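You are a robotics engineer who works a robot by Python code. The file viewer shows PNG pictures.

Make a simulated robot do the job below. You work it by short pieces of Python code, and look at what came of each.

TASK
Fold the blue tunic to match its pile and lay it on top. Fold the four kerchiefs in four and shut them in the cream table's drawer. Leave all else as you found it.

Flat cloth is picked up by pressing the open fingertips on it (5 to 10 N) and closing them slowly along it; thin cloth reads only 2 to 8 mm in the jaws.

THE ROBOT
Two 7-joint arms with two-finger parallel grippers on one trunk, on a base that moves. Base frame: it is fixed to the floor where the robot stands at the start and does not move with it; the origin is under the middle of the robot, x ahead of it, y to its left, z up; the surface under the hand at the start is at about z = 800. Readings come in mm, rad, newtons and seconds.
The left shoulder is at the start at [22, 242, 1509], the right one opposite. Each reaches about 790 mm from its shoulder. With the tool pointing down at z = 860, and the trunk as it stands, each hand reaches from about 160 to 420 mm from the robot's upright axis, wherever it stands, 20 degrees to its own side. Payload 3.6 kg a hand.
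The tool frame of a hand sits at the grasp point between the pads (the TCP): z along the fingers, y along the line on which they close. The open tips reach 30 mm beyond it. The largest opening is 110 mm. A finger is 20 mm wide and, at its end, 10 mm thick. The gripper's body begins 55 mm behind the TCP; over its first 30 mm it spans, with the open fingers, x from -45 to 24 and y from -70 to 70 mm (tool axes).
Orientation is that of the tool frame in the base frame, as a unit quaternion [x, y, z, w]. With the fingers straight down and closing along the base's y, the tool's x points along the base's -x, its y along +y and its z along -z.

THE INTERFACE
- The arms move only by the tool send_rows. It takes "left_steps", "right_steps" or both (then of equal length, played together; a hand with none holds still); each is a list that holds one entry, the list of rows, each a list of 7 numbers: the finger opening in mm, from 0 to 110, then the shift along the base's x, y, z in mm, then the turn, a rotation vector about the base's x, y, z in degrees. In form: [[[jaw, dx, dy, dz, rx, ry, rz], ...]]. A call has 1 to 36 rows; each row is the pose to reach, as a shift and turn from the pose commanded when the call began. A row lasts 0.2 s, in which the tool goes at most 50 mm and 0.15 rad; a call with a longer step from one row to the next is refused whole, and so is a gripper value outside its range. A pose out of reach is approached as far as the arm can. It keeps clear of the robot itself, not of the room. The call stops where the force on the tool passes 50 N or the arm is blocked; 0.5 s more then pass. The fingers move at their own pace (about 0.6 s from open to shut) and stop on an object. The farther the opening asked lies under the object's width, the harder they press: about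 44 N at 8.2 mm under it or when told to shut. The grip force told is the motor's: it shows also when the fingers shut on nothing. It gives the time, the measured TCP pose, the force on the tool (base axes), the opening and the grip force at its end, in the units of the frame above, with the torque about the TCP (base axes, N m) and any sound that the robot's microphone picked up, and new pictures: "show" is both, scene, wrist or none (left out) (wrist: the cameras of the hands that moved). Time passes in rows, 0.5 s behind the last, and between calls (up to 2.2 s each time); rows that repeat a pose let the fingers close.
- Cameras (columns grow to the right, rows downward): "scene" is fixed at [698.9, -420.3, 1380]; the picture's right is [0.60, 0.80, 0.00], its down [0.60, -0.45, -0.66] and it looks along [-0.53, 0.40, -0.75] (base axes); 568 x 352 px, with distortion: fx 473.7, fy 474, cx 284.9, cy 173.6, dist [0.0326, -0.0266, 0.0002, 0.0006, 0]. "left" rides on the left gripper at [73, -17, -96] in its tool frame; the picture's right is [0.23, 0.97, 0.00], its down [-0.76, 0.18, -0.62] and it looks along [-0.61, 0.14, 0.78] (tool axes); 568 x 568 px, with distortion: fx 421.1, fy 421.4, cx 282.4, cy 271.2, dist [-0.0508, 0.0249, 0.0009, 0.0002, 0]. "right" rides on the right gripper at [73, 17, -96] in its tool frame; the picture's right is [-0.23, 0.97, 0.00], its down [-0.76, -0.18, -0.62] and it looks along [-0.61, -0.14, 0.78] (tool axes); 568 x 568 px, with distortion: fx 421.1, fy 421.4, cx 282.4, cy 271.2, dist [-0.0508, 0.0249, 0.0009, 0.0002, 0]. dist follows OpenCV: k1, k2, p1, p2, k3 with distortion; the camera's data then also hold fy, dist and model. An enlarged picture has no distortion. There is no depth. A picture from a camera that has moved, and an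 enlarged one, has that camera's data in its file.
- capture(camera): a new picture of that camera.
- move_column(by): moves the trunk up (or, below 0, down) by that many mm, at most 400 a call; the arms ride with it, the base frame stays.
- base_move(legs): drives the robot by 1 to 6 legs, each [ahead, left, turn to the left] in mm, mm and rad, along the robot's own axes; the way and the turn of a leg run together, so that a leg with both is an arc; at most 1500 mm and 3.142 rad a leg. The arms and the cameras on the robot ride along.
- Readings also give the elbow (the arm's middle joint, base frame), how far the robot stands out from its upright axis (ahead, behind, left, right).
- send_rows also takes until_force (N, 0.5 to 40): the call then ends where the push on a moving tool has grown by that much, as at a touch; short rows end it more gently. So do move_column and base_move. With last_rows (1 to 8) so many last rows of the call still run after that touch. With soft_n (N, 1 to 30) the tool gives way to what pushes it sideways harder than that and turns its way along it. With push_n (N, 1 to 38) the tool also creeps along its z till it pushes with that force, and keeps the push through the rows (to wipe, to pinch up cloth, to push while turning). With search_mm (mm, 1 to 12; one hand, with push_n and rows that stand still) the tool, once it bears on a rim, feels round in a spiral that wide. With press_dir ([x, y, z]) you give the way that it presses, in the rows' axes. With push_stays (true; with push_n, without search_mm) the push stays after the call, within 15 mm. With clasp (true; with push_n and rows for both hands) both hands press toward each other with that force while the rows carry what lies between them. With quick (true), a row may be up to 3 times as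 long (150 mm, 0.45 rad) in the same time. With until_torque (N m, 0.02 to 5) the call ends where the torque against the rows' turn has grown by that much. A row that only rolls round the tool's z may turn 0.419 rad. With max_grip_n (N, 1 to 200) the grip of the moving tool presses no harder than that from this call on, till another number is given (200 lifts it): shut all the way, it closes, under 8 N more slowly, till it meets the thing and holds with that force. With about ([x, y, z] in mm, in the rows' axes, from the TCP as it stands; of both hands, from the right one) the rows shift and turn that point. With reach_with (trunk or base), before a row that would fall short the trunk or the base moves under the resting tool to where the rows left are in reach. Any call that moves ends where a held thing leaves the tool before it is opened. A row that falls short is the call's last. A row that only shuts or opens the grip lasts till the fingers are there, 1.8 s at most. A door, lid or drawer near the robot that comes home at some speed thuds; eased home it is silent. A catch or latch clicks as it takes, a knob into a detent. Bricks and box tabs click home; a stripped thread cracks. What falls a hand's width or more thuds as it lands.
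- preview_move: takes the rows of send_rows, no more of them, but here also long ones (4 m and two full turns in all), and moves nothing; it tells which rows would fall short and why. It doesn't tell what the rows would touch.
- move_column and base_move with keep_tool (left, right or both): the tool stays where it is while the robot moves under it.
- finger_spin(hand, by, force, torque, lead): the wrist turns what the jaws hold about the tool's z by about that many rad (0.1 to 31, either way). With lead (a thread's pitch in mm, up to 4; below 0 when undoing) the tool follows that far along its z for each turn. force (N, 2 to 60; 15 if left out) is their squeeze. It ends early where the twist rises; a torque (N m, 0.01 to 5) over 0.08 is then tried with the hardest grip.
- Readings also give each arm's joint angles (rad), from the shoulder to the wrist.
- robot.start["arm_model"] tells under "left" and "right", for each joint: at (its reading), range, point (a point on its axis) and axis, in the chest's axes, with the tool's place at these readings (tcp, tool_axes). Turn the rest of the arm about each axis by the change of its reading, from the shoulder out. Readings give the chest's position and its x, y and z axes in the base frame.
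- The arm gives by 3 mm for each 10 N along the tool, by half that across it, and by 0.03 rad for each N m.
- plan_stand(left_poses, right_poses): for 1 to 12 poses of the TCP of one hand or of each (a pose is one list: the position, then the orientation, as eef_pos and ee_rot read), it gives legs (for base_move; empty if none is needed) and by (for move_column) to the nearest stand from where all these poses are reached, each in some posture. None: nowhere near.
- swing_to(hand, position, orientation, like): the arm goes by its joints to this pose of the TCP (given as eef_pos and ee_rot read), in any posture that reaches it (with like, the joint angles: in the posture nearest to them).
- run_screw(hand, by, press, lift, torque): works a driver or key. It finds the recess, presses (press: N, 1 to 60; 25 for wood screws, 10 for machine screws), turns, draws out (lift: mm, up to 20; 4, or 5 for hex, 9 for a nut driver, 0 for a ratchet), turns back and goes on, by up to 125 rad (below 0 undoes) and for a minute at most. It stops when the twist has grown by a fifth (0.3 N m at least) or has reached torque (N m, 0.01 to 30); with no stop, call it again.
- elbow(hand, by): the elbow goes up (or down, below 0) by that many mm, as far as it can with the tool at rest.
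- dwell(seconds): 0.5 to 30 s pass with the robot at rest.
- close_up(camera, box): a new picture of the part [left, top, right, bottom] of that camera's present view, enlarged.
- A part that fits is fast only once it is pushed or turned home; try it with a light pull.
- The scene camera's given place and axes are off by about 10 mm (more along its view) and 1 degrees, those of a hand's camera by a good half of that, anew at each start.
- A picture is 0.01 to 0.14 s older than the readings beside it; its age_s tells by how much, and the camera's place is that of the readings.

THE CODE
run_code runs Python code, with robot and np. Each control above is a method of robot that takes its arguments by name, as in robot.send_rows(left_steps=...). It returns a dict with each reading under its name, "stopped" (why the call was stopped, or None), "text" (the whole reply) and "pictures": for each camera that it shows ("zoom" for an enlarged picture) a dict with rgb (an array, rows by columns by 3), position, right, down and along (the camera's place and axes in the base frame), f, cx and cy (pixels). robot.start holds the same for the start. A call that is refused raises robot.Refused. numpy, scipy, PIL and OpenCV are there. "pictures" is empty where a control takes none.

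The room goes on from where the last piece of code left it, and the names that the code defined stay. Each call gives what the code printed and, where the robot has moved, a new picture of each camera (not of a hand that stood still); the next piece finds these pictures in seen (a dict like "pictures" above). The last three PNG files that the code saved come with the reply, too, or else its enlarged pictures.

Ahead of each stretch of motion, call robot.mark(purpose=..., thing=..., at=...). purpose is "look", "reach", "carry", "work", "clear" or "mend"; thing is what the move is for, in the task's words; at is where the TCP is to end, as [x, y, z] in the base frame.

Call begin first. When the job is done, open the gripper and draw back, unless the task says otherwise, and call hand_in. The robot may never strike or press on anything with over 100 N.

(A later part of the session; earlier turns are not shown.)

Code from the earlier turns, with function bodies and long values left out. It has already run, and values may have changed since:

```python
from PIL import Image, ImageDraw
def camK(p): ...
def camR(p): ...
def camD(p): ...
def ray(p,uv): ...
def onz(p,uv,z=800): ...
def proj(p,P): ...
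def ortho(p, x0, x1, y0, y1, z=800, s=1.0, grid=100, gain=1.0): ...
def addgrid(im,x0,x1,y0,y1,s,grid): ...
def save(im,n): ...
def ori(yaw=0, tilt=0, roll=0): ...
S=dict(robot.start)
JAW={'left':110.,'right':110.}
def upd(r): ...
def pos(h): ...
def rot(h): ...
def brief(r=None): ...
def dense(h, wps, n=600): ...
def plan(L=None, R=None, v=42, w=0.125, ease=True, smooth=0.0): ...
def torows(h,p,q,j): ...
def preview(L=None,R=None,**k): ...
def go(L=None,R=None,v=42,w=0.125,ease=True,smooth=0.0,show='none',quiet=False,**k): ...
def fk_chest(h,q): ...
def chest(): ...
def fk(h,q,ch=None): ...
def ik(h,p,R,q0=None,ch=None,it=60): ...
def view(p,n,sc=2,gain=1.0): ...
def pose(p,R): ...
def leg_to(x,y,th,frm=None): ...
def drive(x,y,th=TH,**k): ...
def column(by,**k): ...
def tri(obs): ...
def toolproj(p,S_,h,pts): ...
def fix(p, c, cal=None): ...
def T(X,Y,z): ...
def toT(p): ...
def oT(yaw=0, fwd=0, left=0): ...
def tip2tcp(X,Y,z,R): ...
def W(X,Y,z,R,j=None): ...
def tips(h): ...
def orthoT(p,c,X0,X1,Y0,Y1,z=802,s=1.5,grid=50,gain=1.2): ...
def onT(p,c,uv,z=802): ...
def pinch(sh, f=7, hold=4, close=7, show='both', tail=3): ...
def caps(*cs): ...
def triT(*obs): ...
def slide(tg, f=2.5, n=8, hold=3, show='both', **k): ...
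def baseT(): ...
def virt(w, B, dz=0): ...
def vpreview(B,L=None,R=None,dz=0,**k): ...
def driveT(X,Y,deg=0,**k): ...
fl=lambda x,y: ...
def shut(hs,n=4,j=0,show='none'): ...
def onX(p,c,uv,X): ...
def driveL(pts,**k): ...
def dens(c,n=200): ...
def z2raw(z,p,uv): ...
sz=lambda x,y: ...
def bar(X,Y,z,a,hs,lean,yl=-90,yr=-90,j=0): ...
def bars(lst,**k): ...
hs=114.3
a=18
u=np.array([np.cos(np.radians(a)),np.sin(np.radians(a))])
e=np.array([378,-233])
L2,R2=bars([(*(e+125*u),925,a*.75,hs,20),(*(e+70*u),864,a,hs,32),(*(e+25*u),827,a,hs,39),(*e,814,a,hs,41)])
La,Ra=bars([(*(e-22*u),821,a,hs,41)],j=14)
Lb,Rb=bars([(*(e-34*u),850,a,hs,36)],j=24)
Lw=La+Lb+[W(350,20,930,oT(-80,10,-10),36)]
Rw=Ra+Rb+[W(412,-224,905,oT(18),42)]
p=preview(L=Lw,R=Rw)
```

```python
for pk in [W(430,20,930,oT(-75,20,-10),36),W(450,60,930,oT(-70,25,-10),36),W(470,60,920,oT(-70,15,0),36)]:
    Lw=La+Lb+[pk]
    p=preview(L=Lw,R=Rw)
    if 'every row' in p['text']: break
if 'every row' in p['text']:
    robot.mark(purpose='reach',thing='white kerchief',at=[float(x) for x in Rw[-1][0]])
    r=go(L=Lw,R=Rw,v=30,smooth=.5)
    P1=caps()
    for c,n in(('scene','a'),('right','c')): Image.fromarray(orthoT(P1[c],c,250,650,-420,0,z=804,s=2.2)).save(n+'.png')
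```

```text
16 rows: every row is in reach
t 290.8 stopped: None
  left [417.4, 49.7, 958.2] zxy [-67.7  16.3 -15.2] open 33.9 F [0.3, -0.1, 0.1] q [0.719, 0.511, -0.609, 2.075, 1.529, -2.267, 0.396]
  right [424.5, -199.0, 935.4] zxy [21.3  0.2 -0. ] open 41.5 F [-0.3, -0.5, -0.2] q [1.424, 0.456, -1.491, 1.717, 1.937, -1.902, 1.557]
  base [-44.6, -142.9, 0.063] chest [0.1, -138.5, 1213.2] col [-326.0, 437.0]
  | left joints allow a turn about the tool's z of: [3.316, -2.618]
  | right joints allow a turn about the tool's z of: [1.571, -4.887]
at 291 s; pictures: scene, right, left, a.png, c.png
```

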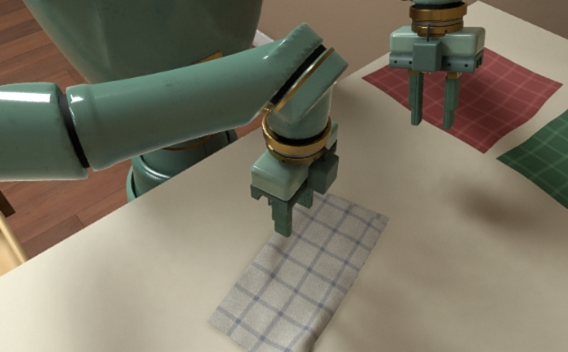

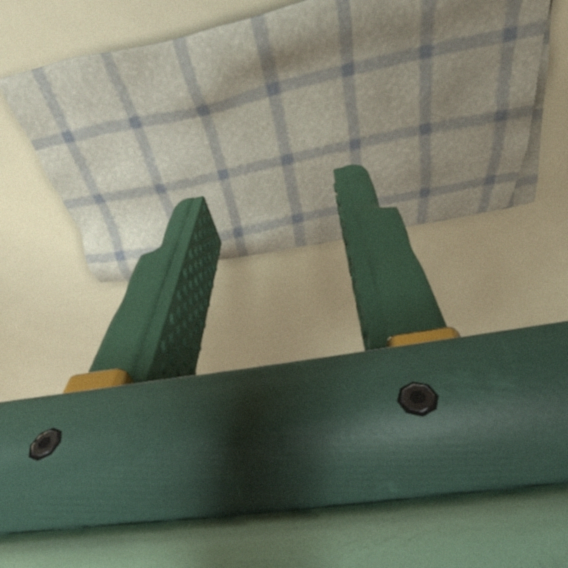

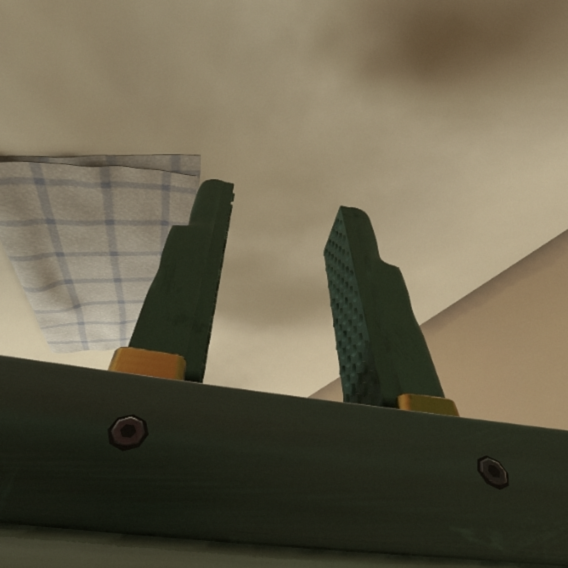

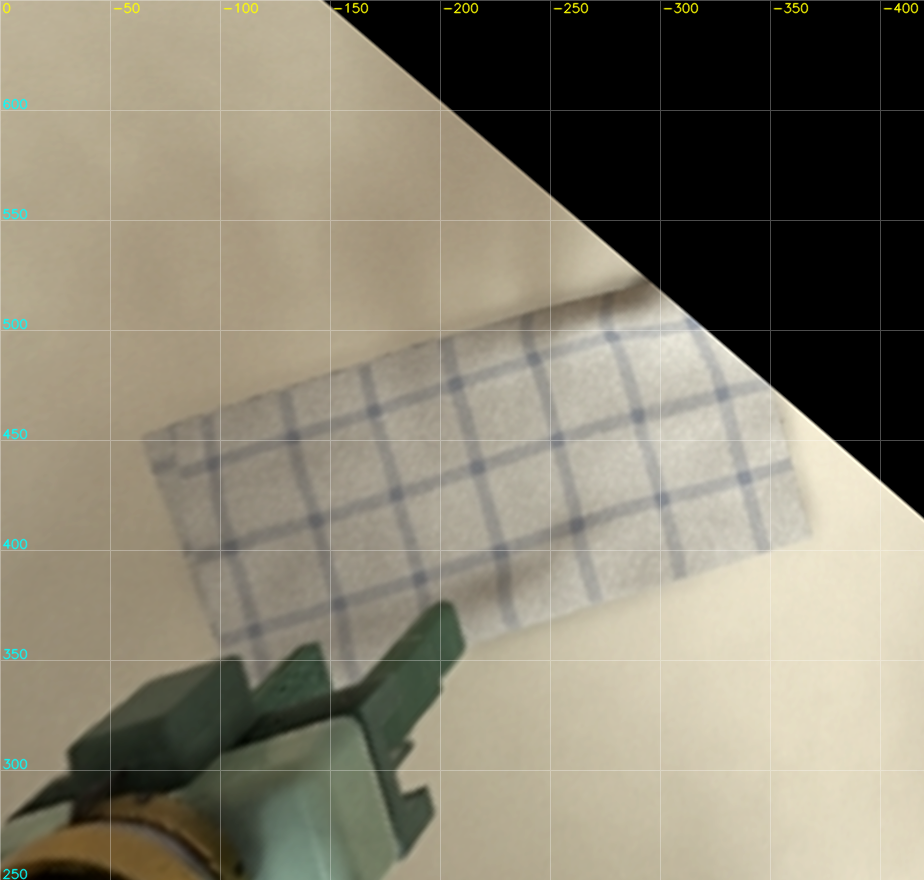

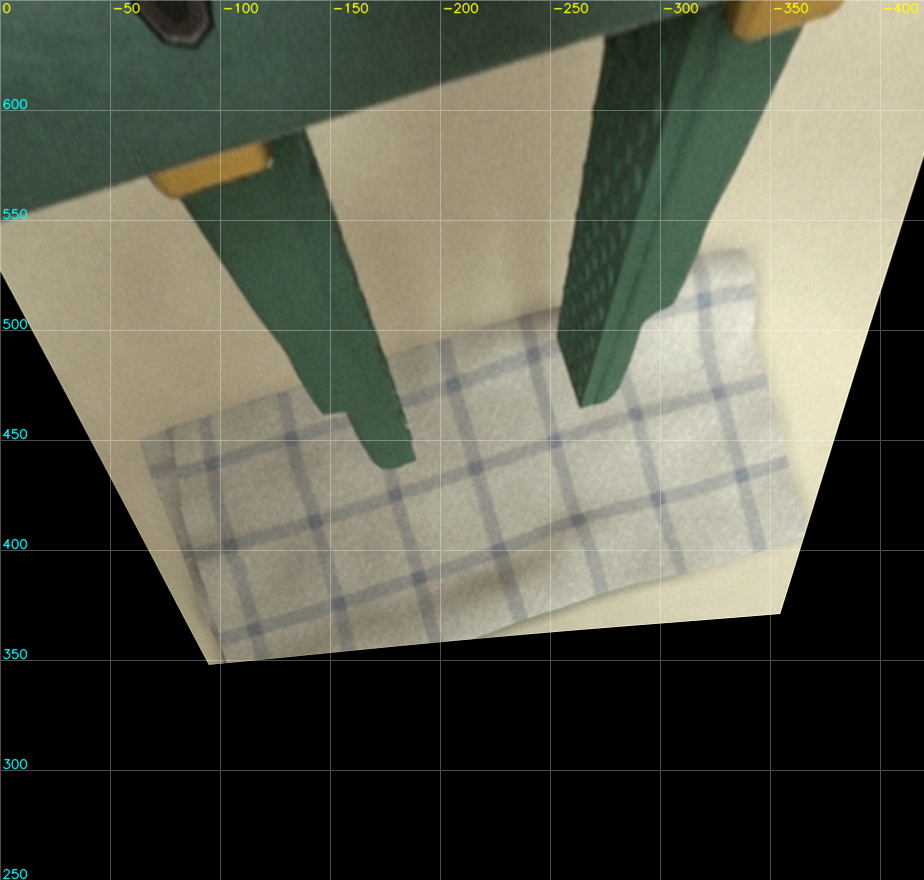

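```python
Rp=oT(16)
Rw=[W(430,-216,840,Rp,42),W(430,-216,813,Rp,42)]
robot.mark(purpose='reach',thing='white kerchief',at=[float(x) for x in Rw[-1][0]])
go(R=Rw,v=35,quiet=True,smooth=.5)
r=pinch({'right':(0,0)},f=8,hold=4,close=7,tail=2)
P1=caps('left')
z=robot.close_up(camera='scene',box=[170,170,430,340])['pictures']['zoom'];Image.fromarray(z['rgb']).resize((1136,704)).save('z.png')
view(P1['left'],'l.png',1)
```

```text
t 300.6 stopped: None
  left [416.8, 49.9, 958.1] zxy [-67.7  16.4 -15.1] open 33.9 F [0.3, 0.0, 0.1] q [0.719, 0.511, -0.609, 2.075, 1.527, -2.267, 0.396]
  right [442.1, -189.0, 833.4] zxy [19.2 -0.3  0.1] open 6.7 F [-1.0, -0.2, 8.1] q [1.229, 0.351, -1.503, 1.457, 1.67, -1.721, 1.377]
  base [-44.6, -142.9, 0.063] chest [-0.2, -138.2, 1213.0] col [-326.0, 437.0]
  | right joints allow a turn about the tool's z of: [1.571, -4.363]
  grip [5.9] [[430.1, -215.1, 803.4]]
at 301 s; pictures: scene, right, z.png, l.png
```

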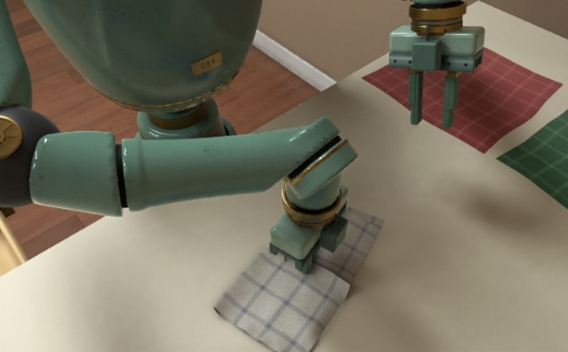

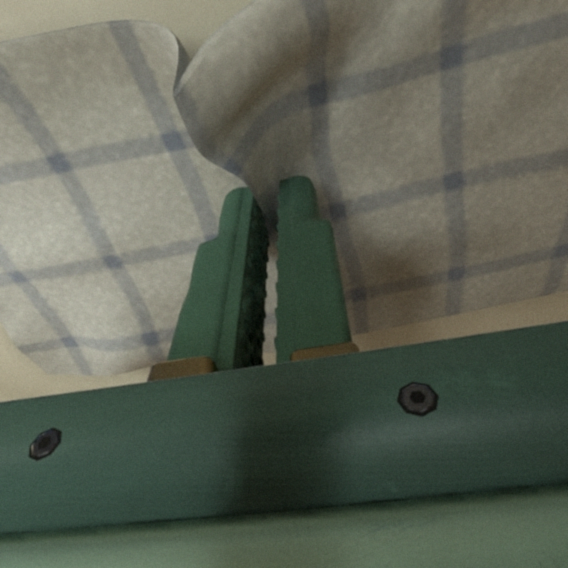

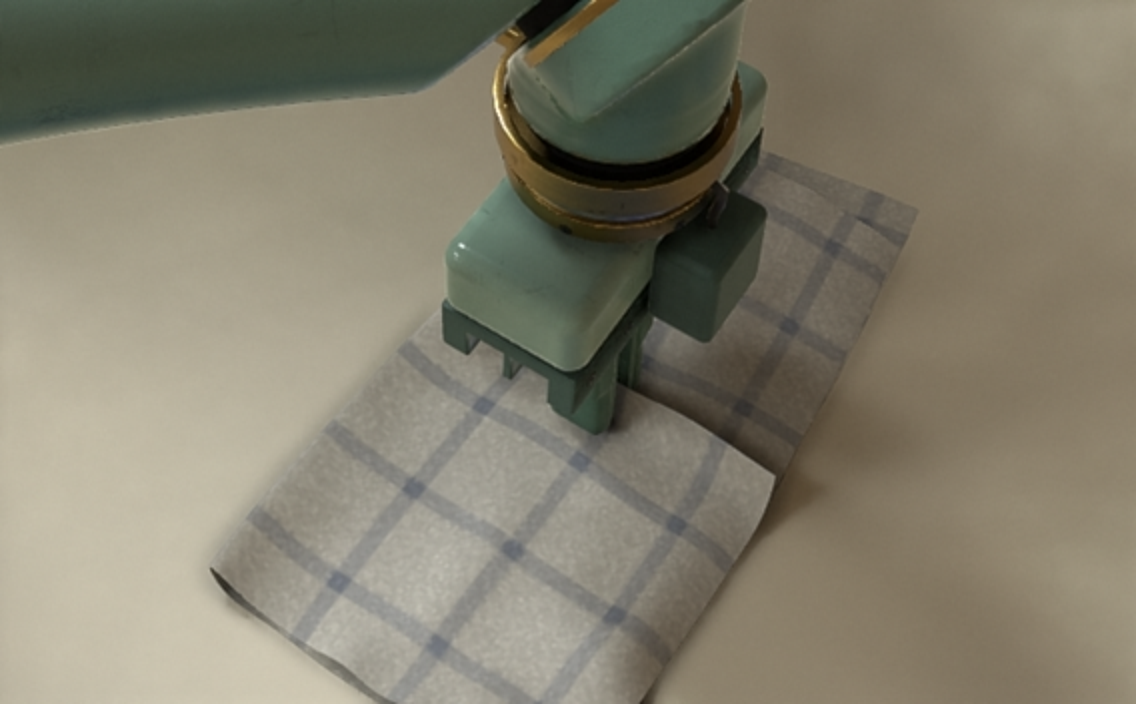

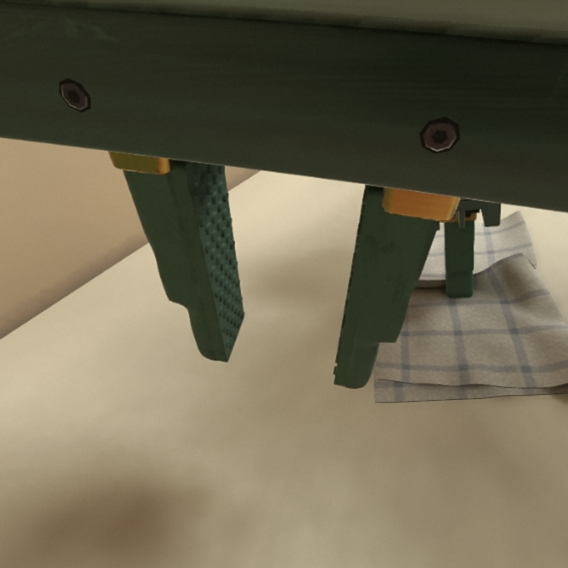

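```python
c=robot.capture(camera='right');print({k:v for k,v in c.items() if k not in('pictures',)})
```

```text
{'stopped': None, 'text': 'taken', 'taken': ''}
at 301 s; pictures: none, as the robot has not moved
```

```python
robot.mark(purpose='work',thing='white kerchief',at=[float(x) for x in T(430,-216,900)])
shut(['right'],n=2,j=0)
if S['right_grasp_force']>30:
    r=go(R=[W(430,-216,870,Rp,0)],v=25)
    P1=caps('left','right')
    z=robot.close_up(camera='scene',box=[170,170,430,340])['pictures']['zoom'];Image.fromarray(z['rgb']).resize((1136,704)).save('z.png')
    view(P1['left'],'l.png',1)
```

```text
open [6.7] grip [5.8] None
at 301 s; pictures: scene
```

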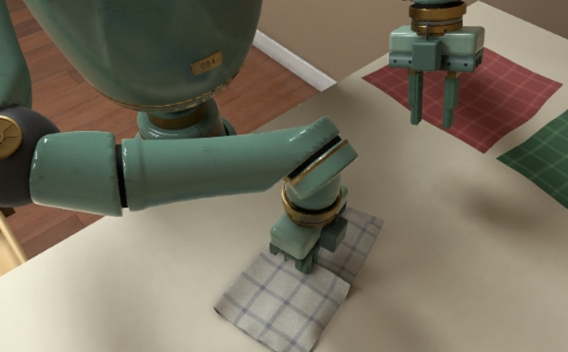

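```python
print(r['text']);print(S.get('text'))
```

```text
time_s: 300.6
left_eef_pos: [416.8, 49.9, 958.1]
left_ee_rot: [0.562, 0.804, 0.045, 0.187]
left_wrist_force: [0.3, 0.0, 0.1]
left_mean force: [0.27, -0.01, 0.13]
left_wrist_torque: [0.01, 0.03, -0.02]
left_opening: 33.9
left_grasp_force: 0.1
left_joint angles: [0.719, 0.511, -0.609, 2.075, 1.527, -2.267, 0.396]
left_elbow: [171.0, 252.9, 991.9]
right_eef_pos: [442.1, -189.0, 833.4]
right_ee_rot: [-0.167, 0.986, -0.003, 0.0]
right_wrist_force: [-1.0, -0.2, 8.1]
right_mean force: [-0.73, -0.06, 7.27]
right_wrist_torque: [0.15, -0.04, 0.0]
right_opening: 6.7
right_grasp_force: 5.9
right_joint angles: [1.229, 0.351, -1.503, 1.457, 1.67, -1.721, 1.377]
right_elbow: [310.7, -441.0, 1076.1]
right joints allow a turn about the tool's z of: [1.571, -4.363]
trunk travel left (down, up): [-326.0, 437.0]
robot x, y, heading: [-44.6, -142.9, 0.063]
stands out: [540.0, 310.0, 450.0, 390.0]
chest position: [-0.2, -138.2, 1213.0]
chest axes: [[0.9901, 0.0638, -0.1248], [-0.0643, 0.9979, -0.0002], [0.1245, 0.0082, 0.9922]]
time_s: 301.1
left_eef_pos: [416.8, 49.9, 958.1]
left_ee_rot: [0.562, 0.804, 0.045, 0.187]
left_wrist_force: [0.3, 0.0, 0.0]
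left_mean force: [0.27, 0.01, 0.09]
left_wrist_torque: [0.01, 0.03, -0.02]
left_opening: 33.9
left_grasp_force: 0.1
left_joint angles: [0.719, 0.511, -0.609, 2.075, 1.527, -2.267, 0.396]
left_elbow: [171.0, 252.9, 991.9]
right_eef_pos: [442.1, -189.0, 833.4]
right_ee_rot: [-0.167, 0.986, -0.003, 0.0]
right_wrist_force: [-0.8, 0.0, 7.8]
right_mean force: [-0.82, -0.02, 7.94]
right_wrist_torque: [0.13, 0.0, 0.0]
right_opening: 6.7
right_grasp_force: 5.8
right_joint angles: [1.229, 0.351, -1.503, 1.457, 1.67, -1.721, 1.377]
right_elbow: [310.7, -441.0, 1076.1]
right joints allow a turn about the tool's z of: [1.571, -4.363]
trunk travel left (down, up): [-326.0, 437.0]
robot x, y, heading: [-44.6, -142.9, 0.063]
stands out: [540.0, 310.0, 450.0, 390.0]
chest position: [-0.2, -138.2, 1213.0]
chest axes: [[0.9901, 0.0638, -0.1248], [-0.0643, 0.9979, -0.0002], [0.1245, 0.0082, 0.9922]]
at 301 s; pictures: none, as the robot has not moved
```

```python
r=upd(robot.send_rows(right_steps=[[[9.5,0,0,0,0,0,0],[0,0,0,0,0,0,0],[0,0,0,0,0,0,0]]]));JAW['right']=0.
print(S['right_opening'],S['right_grasp_force'],S['right_wrist_force'])
if S['right_grasp_force']>30:
    r=go(R=[W(430,-216,870,Rp,0)],v=25)
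    P1=caps('left','right')
    z=robot.close_up(camera='scene',box=[170,170,430,340])['pictures']['zoom'];Image.fromarray(z['rgb']).resize((1136,704)).save('z.png')
    view(P1['left'],'l.png',1)
```

```text
2.0 9.3 [-0.5, -0.1, 1.5]
at 307 s; pictures: scene, right
```

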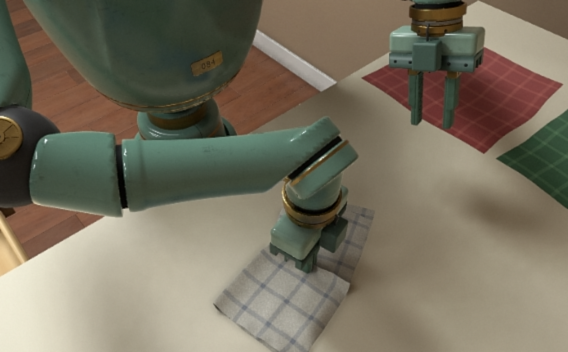

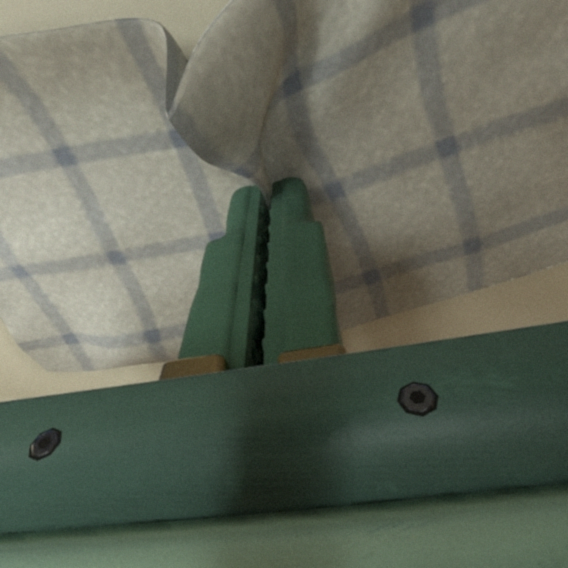

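```python
r=go(R=[W(430,-216,870,Rp,0)],v=25)
print(S['right_opening'],S['right_grasp_force'])
P1=caps('left','right')
z=robot.close_up(camera='scene',box=[170,170,430,340])['pictures']['zoom'];Image.fromarray(z['rgb']).resize((1136,704)).save('z.png')
z=robot.close_up(camera='left',box=[0,120,260,380])['pictures']['zoom'];Image.fromarray(z['rgb'][::-1,::-1]).save('l.png')
```

```text
t 308.5 stopped: None
  left [417.2, 49.8, 957.8] zxy [-67.7  16.5 -15. ] open 33.9 F [0.2, 0.0, 0.2] q [0.719, 0.511, -0.609, 2.075, 1.527, -2.267, 0.396]
  right [441.6, -190.8, 896.3] zxy [19.8 -0.2  0. ] open 2.0 F [-0.2, -0.5, -0.5] q [1.351, 0.394, -1.494, 1.58, 1.831, -1.838, 1.48]
  base [-44.6, -142.9, 0.063] chest [0.2, -138.5, 1213.0] col [-326.0, 437.0]
  | right joints allow a turn about the tool's z of: [1.571, -4.538]
2.0 9.8
at 309 s; pictures: scene, right, z.png, l.png
```

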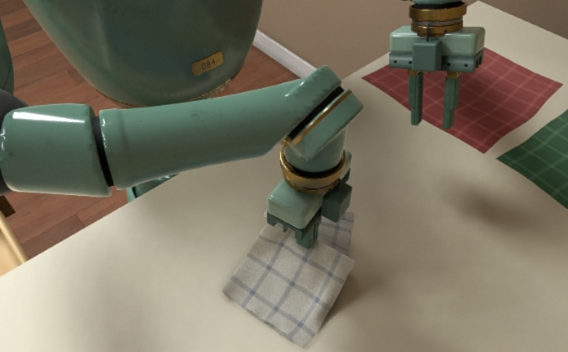

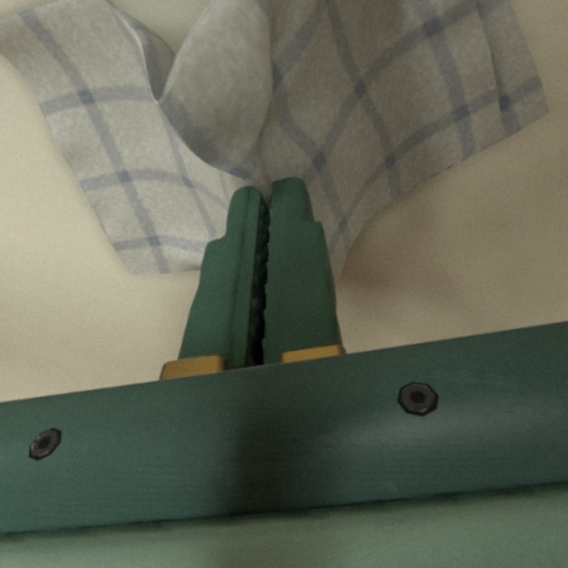

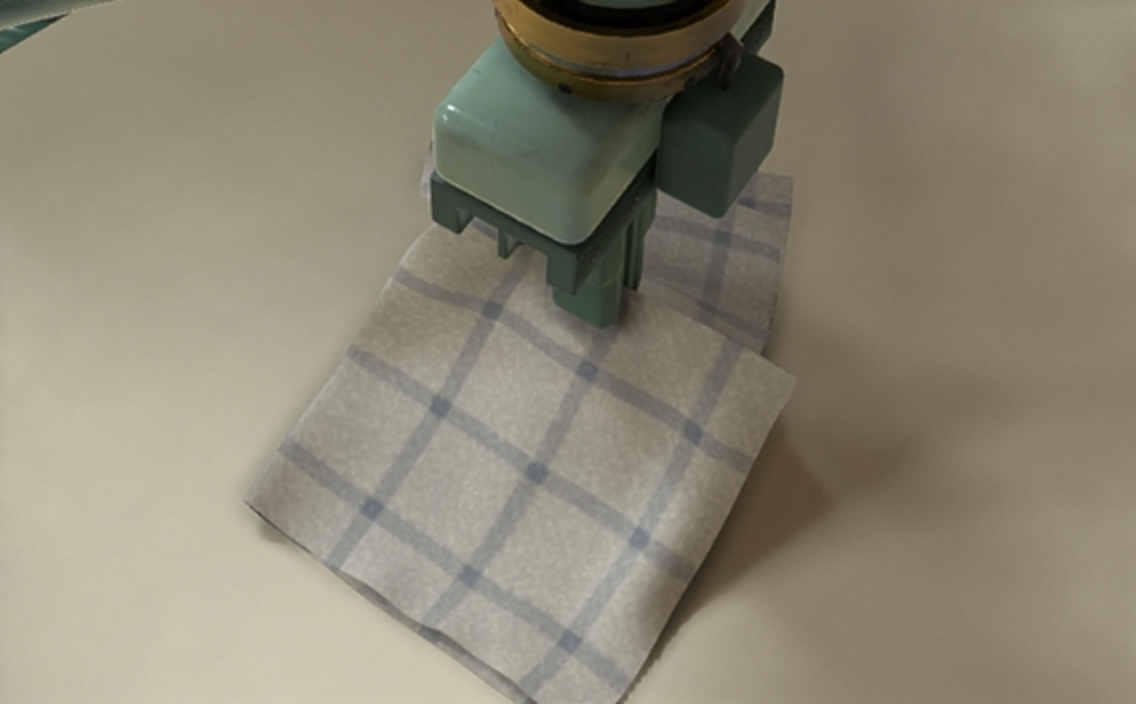

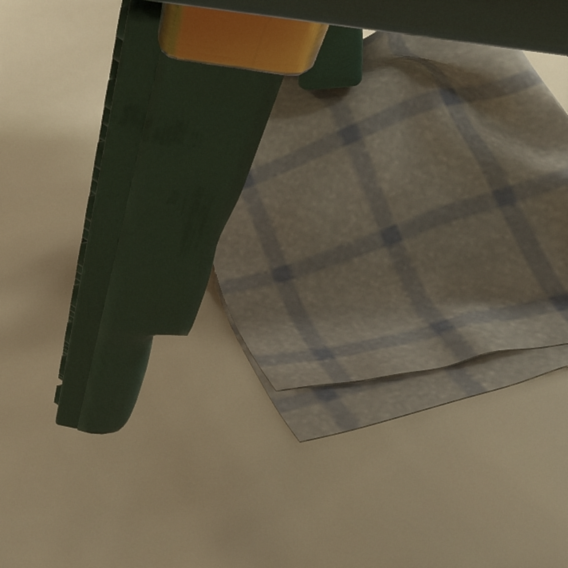

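```python
r=go(R=[W(425,-220,955,Rp,0)],v=28)
P1=caps('left','right')
z=robot.close_up(camera='scene',box=[170,130,430,300])['pictures']['zoom'];Image.fromarray(z['rgb']).resize((1136,704)).save('z.png')
view(P1['left'],'l.png',1)
```

```text
t 310.1 stopped: None
  left [417.2, 49.8, 957.8] zxy [-67.7  16.5 -15. ] open 33.9 F [0.3, 0.1, 0.2] q [0.719, 0.511, -0.609, 2.075, 1.527, -2.267, 0.396]
  right [436.7, -194.7, 985.3] zxy [19.3 -0.2 -0.1] open 2.0 F [0.1, -0.3, -0.5] q [1.553, 0.438, -1.496, 1.691, 2.079, -1.955, 1.611]
  base [-44.6, -142.9, 0.063] chest [0.1, -138.5, 1213.0] col [-326.0, 437.0]
  | right joints allow a turn about the tool's z of: [2.094, -5.061]
at 310 s; pictures: scene, right, z.png, l.png
```

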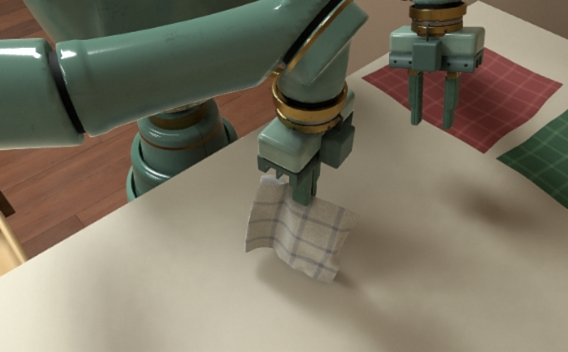

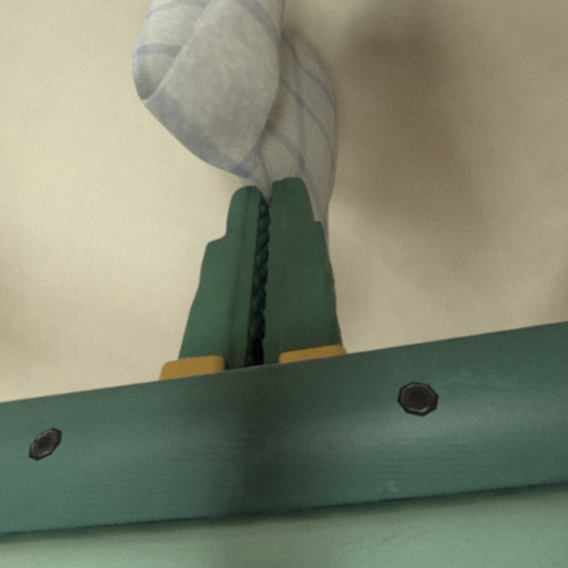

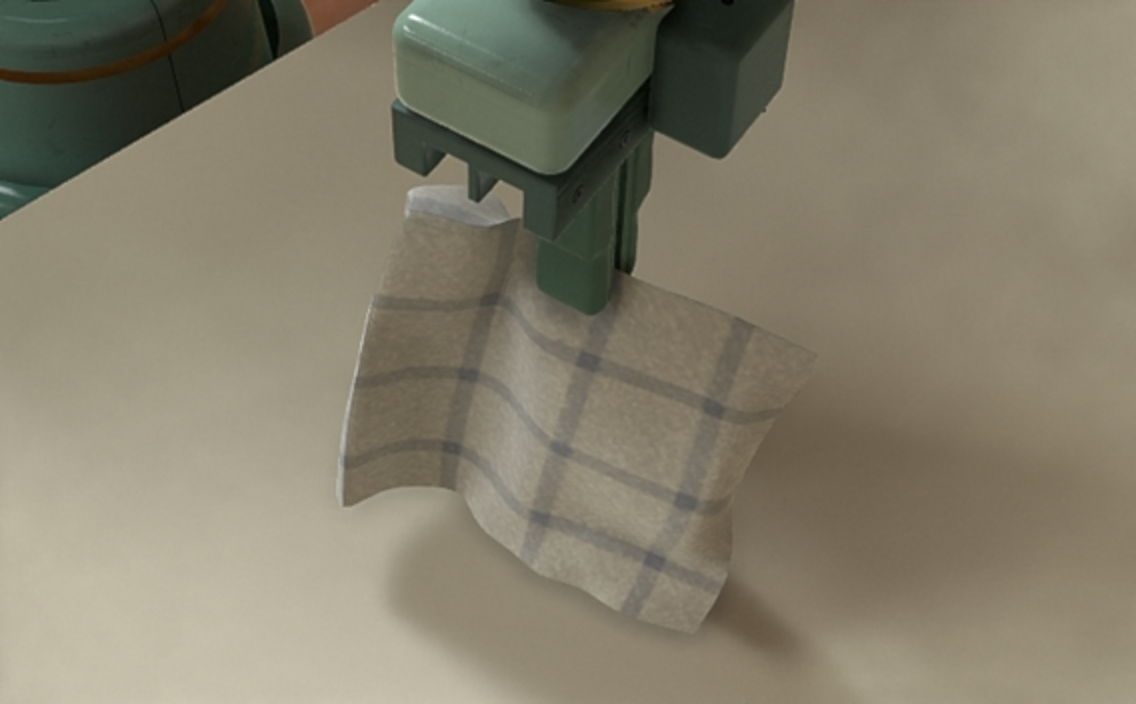

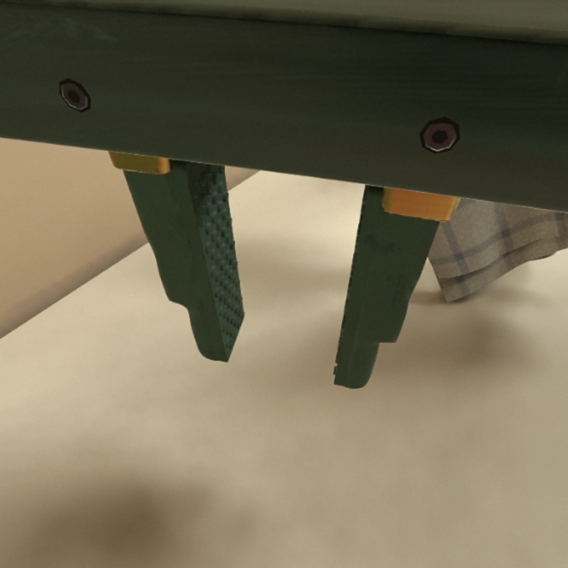

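```python
z=robot.close_up(camera='left',box=[0,230,180,410])['pictures']['zoom'];Image.fromarray(np.clip(z['rgb'][::-1,::-1]*1.5,0,255).astype(np.uint8)).save('l.png')
print(triT((P1['scene'],'scene',(333,282)),(P1['left'],'left',(567-447,567-300))))
def dpath(Yend,sg,X=45,zf=684,lean=36,j=0):
    # sg=+1: trails toward +Y, fingers point to -Y
    f=lambda dy,z,l:W(X,Yend-sg*dy,z,oT(0,0,-sg*l),j)
    return [f(135,zf+150,12),f(112,zf+108,18),f(62,zf+52,28),f(22,zf+20,lean-2),f(0,zf+10,lean)]
for Ye,sg in[(-690,-1),(-775,1)]:
    ws=[W(300,-450,950,oT(5),0),W(120,Ye-sg*135,935,oT(0,0,-sg*8),0)]+dpath(Ye,sg)
    preview(R=ws)
    q=None
    for w in ws:
        q,e1,e2=ik('right',w[0],w[1],q);pts=toT(fk('right',q)[2]);print(q.round(2),round(e1,1),pts[3],pts[5])
```

```text
Traceback (most recent call last):
  File "code108", line 2, in <module>
    print(triT((P1['scene'],'scene',(333,282)),(P1['left'],'left',(567-447,567-300))))
                ~~^^^^^^^^^
KeyError: 'scene'
at 312 s; pictures: l.png
```

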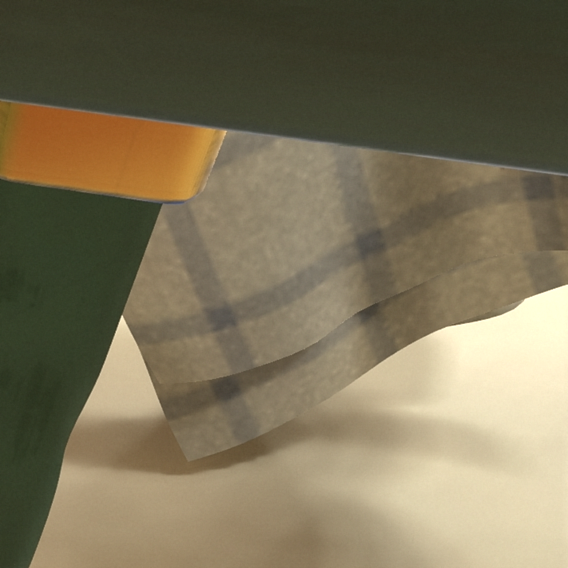

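```python
P1=caps()
print(triT((P1['scene'],'scene',(333,282)),(P1['left'],'left',(567-447,567-300))))
def dpath(Yend,sg,X=45,zf=684,lean=36,j=0):
    # sg=+1: trails toward +Y, fingers point to -Y
    f=lambda dy,z,l:W(X,Yend-sg*dy,z,oT(0,0,-sg*l),j)
    return [f(135,zf+150,12),f(112,zf+108,18),f(62,zf+52,28),f(22,zf+20,lean-2),f(0,zf+10,lean)]
for Ye,sg in[(-690,-1),(-775,1)]:
    ws=[W(300,-450,950,oT(5),0),W(120,Ye-sg*135,935,oT(0,0,-sg*8),0)]+dpath(Ye,sg)
    preview(R=ws)
    q=None
    for w in ws:
        q,e1,e2=ik('right',w[0],w[1],q);pts=toT(fk('right',q)[2]);print(q.round(2),round(e1,1),pts[3],pts[5])
```

```text
(array([ 452.7, -202.1,  785.5]), [10.7, 17.8])
21 rows: right hand would fall short: row 11, 12, 13 (row 11: joint 4 at its end (1 is at the shoulder); short by 31.0 mm and 0.017 rad; another posture of the arm reaches the last pose; with reach_with the robot looks for a place from which the rows are in reach)
[ 1.44  1.32 -1.44  2.3   2.03 -1.84  1.48] 0.0 [ 117.6 -674.  1187.3] [ 300. -450. 1170.]
[ 1.33  2.21 -1.65  2.48  1.92 -1.35  0.67] 14.5 [-138.9 -648.5 1266.5] [ 121.7 -596.8 1151.6]
[ 1.41  2.26 -2.2   2.39  1.53 -0.98  0.36] 0.0 [-165.  -635.7 1245.2] [  45.1 -600.7 1049.2]
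[ 1.47  2.14 -2.33  2.14  1.75 -0.85  0.05] 0.0 [-138.4 -654.  1224.9] [  45.1 -645.9 1001.3]
[ 1.42  1.8  -2.54  1.65  2.63 -0.73 -0.79] 0.2 [ -44.  -687.9 1202.2] [  45.3 -731.3  930.3]
[-0.85  1.32 -0.17  1.22  2.83 -1.11 -0.86] 0.2 [ -38.5 -680.9 1140.8] [  45.3 -791.   886.5]
[-0.57  1.23 -0.32  0.99  2.82 -1.33 -0.82] 0.0 [ -37.5 -670.9 1106.4] [  45.1 -819.3  872. ]
27 rows: every row is in reach
[ 1.44  1.32 -1.44  2.3   2.03 -1.84  1.48] 0.0 [ 117.6 -674.  1187.3] [ 300. -450. 1170.]
[ 1.55  1.96 -1.71  1.29  2.01 -1.47 -0.23] 0.0 [ -78.3 -679.6 1219.9] [ 120.1 -879.3 1152.9]
[ 1.63  2.04 -2.13  1.31  1.85 -0.99 -0.41] 0.1 [-104.8 -670.2 1203.1] [  45.2 -864.2 1049.3]
[ 1.57  2.   -2.28  1.45  1.52 -0.71 -0.13] 0.0 [ -97.9 -673.  1206.2] [  45.1 -819.  1001.2]
[ 1.42  1.79 -2.54  1.64  0.58 -0.62  1.03] 0.1 [ -43.3 -688.  1202. ] [  45.1 -733.7  930.3]
[ 1.15  1.53 -2.54  1.7   0.34 -0.88  1.72] 0.1 [  27.3 -690.7 1174.8] [  45.  -673.9  886.4]
[ 1.09  1.44 -2.54  1.74  0.37 -1.02  1.87] 0.0 [  47.7 -686.7 1158.5] [  45.  -645.7  872. ]
at 312 s; pictures: scene
```

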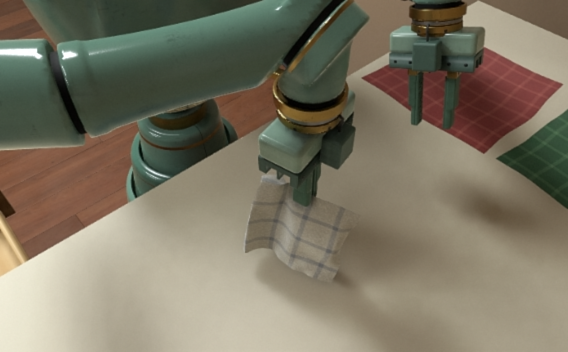

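```python
ws=[W(320,-440,950,oT(8,0,10),0),W(160,-570,940,oT(0,0,22),0),W(55,-590,905,oT(0,0,24),0)]
d1=[W(45,-572,830,oT(0,0,24),0),W(45,-585,792,oT(0,0,25),0),W(45,-635,736,oT(0,0,30),0),W(45,-675,704,oT(0,0,35),0),W(45,-697,694,oT(0,0,37),0)]
p=preview(R=ws+d1)
if 'every row' in p['text']:
    robot.mark(purpose='carry',thing='white kerchief',at=[float(x) for x in d1[-1][0]])
    r=go(R=ws,v=40,smooth=1.2)
    P1=caps('right');view(P1['right'],'r.png',1)
    Image.fromarray(orthoT(P1['right'],'right',-150,250,-980,-470,z=681,s=1.8)).save('o.png')
```

```text
22 rows: every row is in reach
t 315.3 stopped: None
  left [417.1, 49.7, 957.9] zxy [-67.7  16.4 -15. ] open 33.9 F [0.2, -0.1, 0.2] q [0.717, 0.51, -0.609, 2.075, 1.525, -2.267, 0.394]
  right [90.5, -598.0, 931.6] zxy [ 3.2 24.4 -0.1] open 2.0 F [-0.4, 0.0, 0.4] q [1.306, 2.337, -1.874, 2.211, 2.267, -1.232, -0.047]
  base [-44.6, -142.9, 0.063] chest [-0.2, -138.7, 1213.5] col [-326.0, 437.0]
  | right joints allow a turn about the tool's z of: [3.84, -3.316]
at 315 s; pictures: scene, right, r.png, o.png
```

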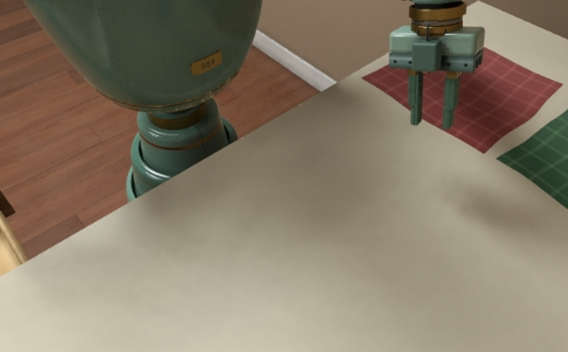

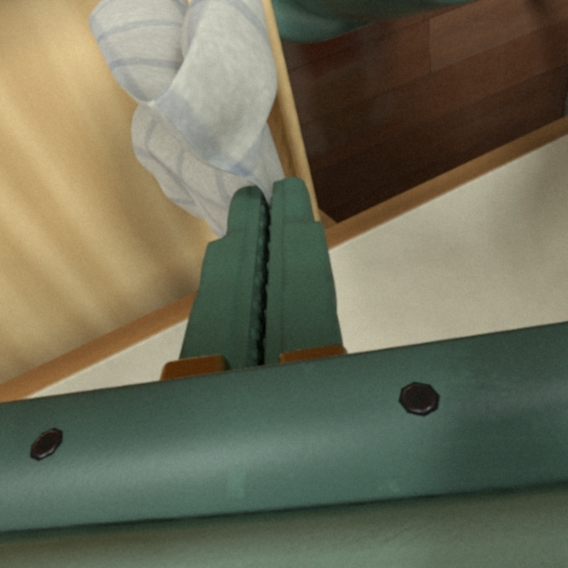

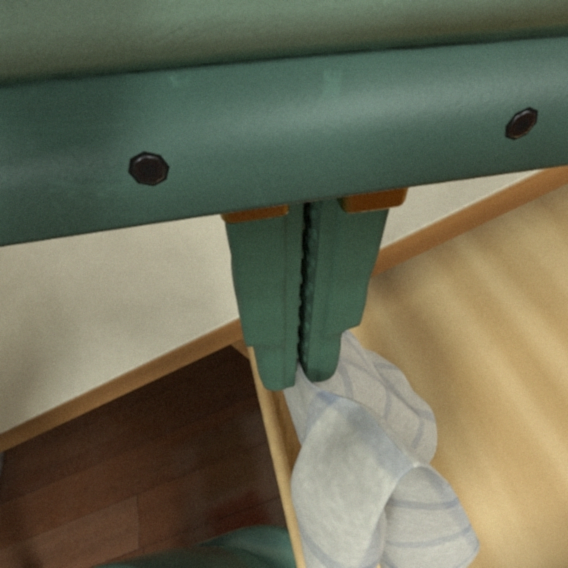

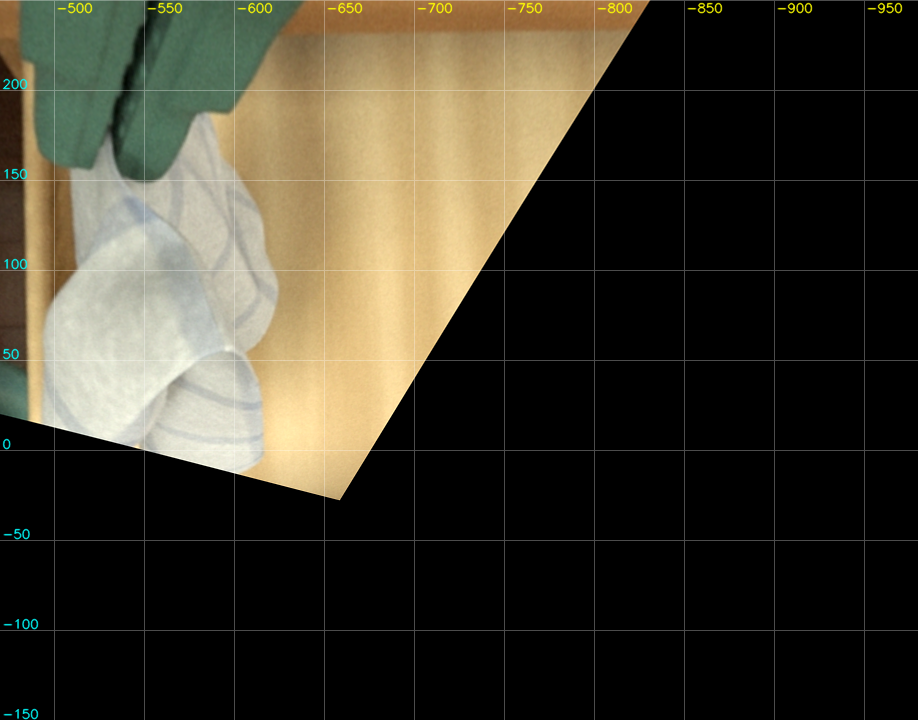

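```python
d1=[W(47,-582,830,oT(0,0,24),0),W(45,-595,795,oT(0,0,25),0),W(45,-642,740,oT(0,0,30),0),W(45,-682,708,oT(0,0,35),0),W(45,-702,698,oT(0,0,37),0)]
r=go(R=d1,v=26,smooth=.7)
P1=caps('right');view(P1['right'],'r.png',1)
Image.fromarray(orthoT(P1['right'],'right',-100,200,-800,-500,z=686,s=3)).save('o.png')
print(tips('right'))
```

```text
t 320.1 stopped: None
  left [417.2, 49.6, 958.1] zxy [-67.7  16.5 -15. ] open 33.9 F [0.2, -0.1, 0.2] q [0.717, 0.51, -0.607, 2.077, 1.529, -2.271, 0.396]
  right [88.5, -715.8, 722.2] zxy [ 3.7 37.2 -0.3] open 2.0 F [-0.4, 0.0, 0.4] q [2.737, 2.36, -2.564, 0.89, 2.103, -2.035, -0.38]
  base [-44.6, -142.9, 0.063] chest [0.1, -138.7, 1212.9] col [-326.0, 437.0]
  | right joints allow a turn about the tool's z of: [3.316, -2.793]
[  45.9 -701.6  698.3]
at 320 s; pictures: scene, right, r.png, o.png
```

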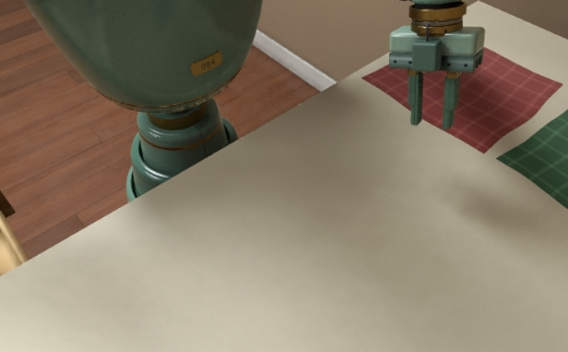

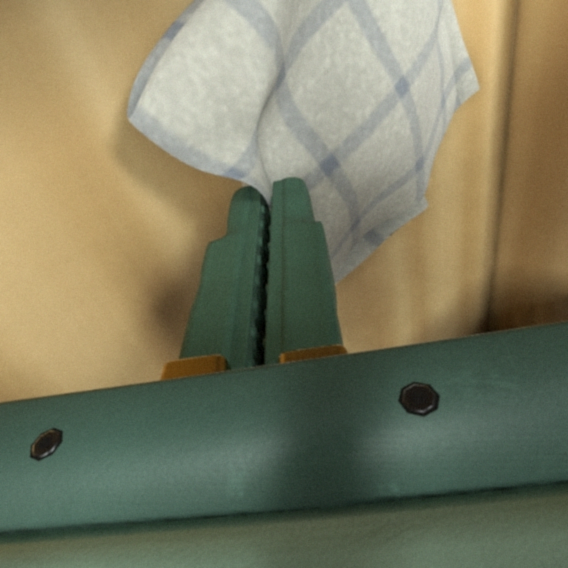

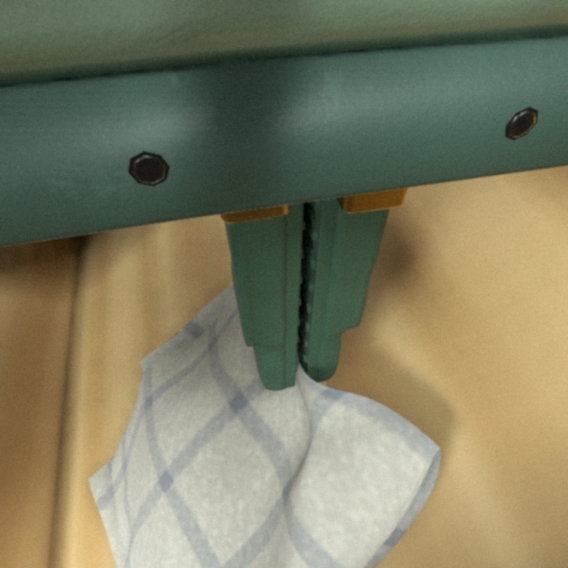

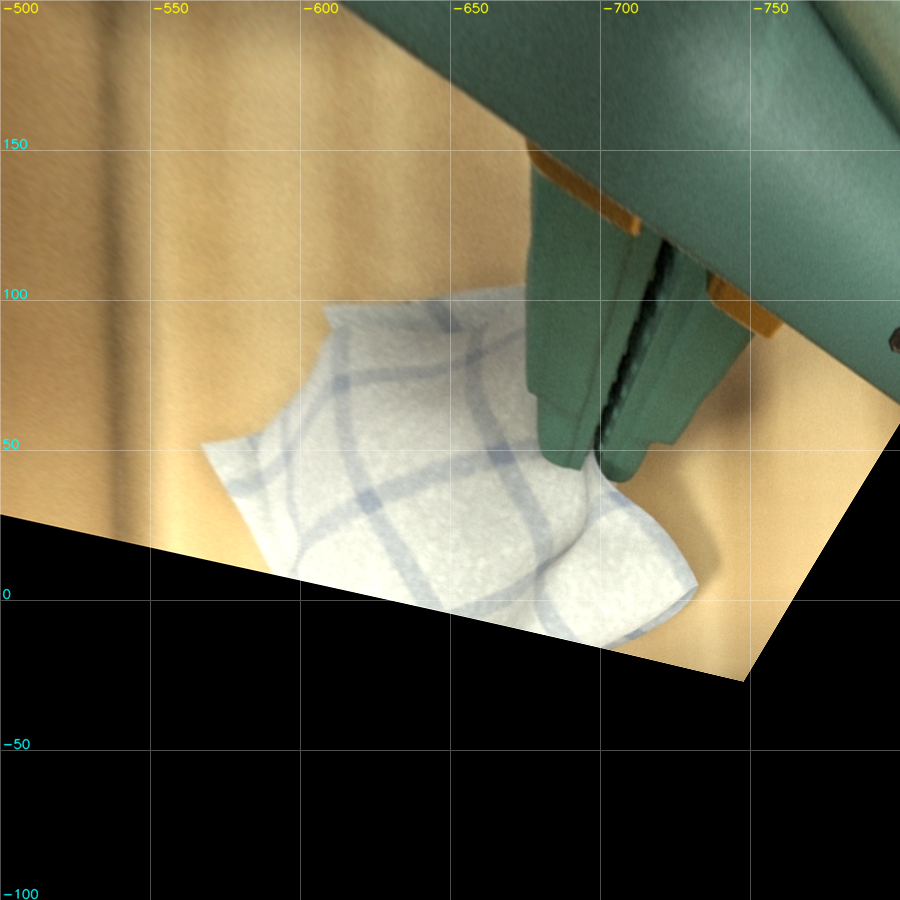

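```python
ws=[W(46,-680,760,oT(0,0,30),0),W(50,-625,860,oT(0,0,24),0),W(70,-600,940,oT(0,0,22),0),W(170,-560,955,oT(0,0,20),0),W(330,-400,960,oT(0,0,12),0),W(400,-190,950,oT(0,0,12),0)]
d2=[W(400,-190,918,oT(0,0,18),0),W(400,-245,860,oT(0,0,28),0),W(400,-290,826,oT(0,0,35),0),W(400,-320,814,oT(0,0,38),0)]
p=preview(R=ws+d2)
if 'every row' in p['text']:
    robot.mark(purpose='mend',thing='white kerchief',at=[float(x) for x in d2[-1][0]])
    go(R=ws+d2[:1],v=44,smooth=1,quiet=True)
    r=go(R=d2[1:],v=28,smooth=.7)
    P1=caps()
    z=robot.close_up(camera='scene',box=[190,190,420,340])['pictures']['zoom'];Image.fromarray(z['rgb']).resize((1136,704)).save('z.png')
    Image.fromarray(orthoT(P1['scene'],'scene',270,530,-380,-120,z=805,s=3.4)).save('o.png')
```

```text
26 rows: every row is in reach
t 328.0 stopped: None
  left [417.3, 49.8, 957.9] zxy [-67.7  16.5 -15. ] open 33.9 F [0.4, -0.1, 0.3] q [0.716, 0.506, -0.604, 2.077, 1.529, -2.276, 0.398]
  right [419.5, -313.9, 837.7] zxy [ 3.8 37.9  0.1] open 2.0 F [-0.6, 0.0, 0.1] q [1.047, 0.941, -1.389, 1.634, 2.077, -1.038, 0.681]
  base [-44.6, -142.9, 0.063] chest [0.2, -138.5, 1212.8] col [-326.0, 437.0]
  | right joints allow a turn about the tool's z of: [2.967, -3.84]
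at 328 s; pictures: scene, right, z.png, o.png
```

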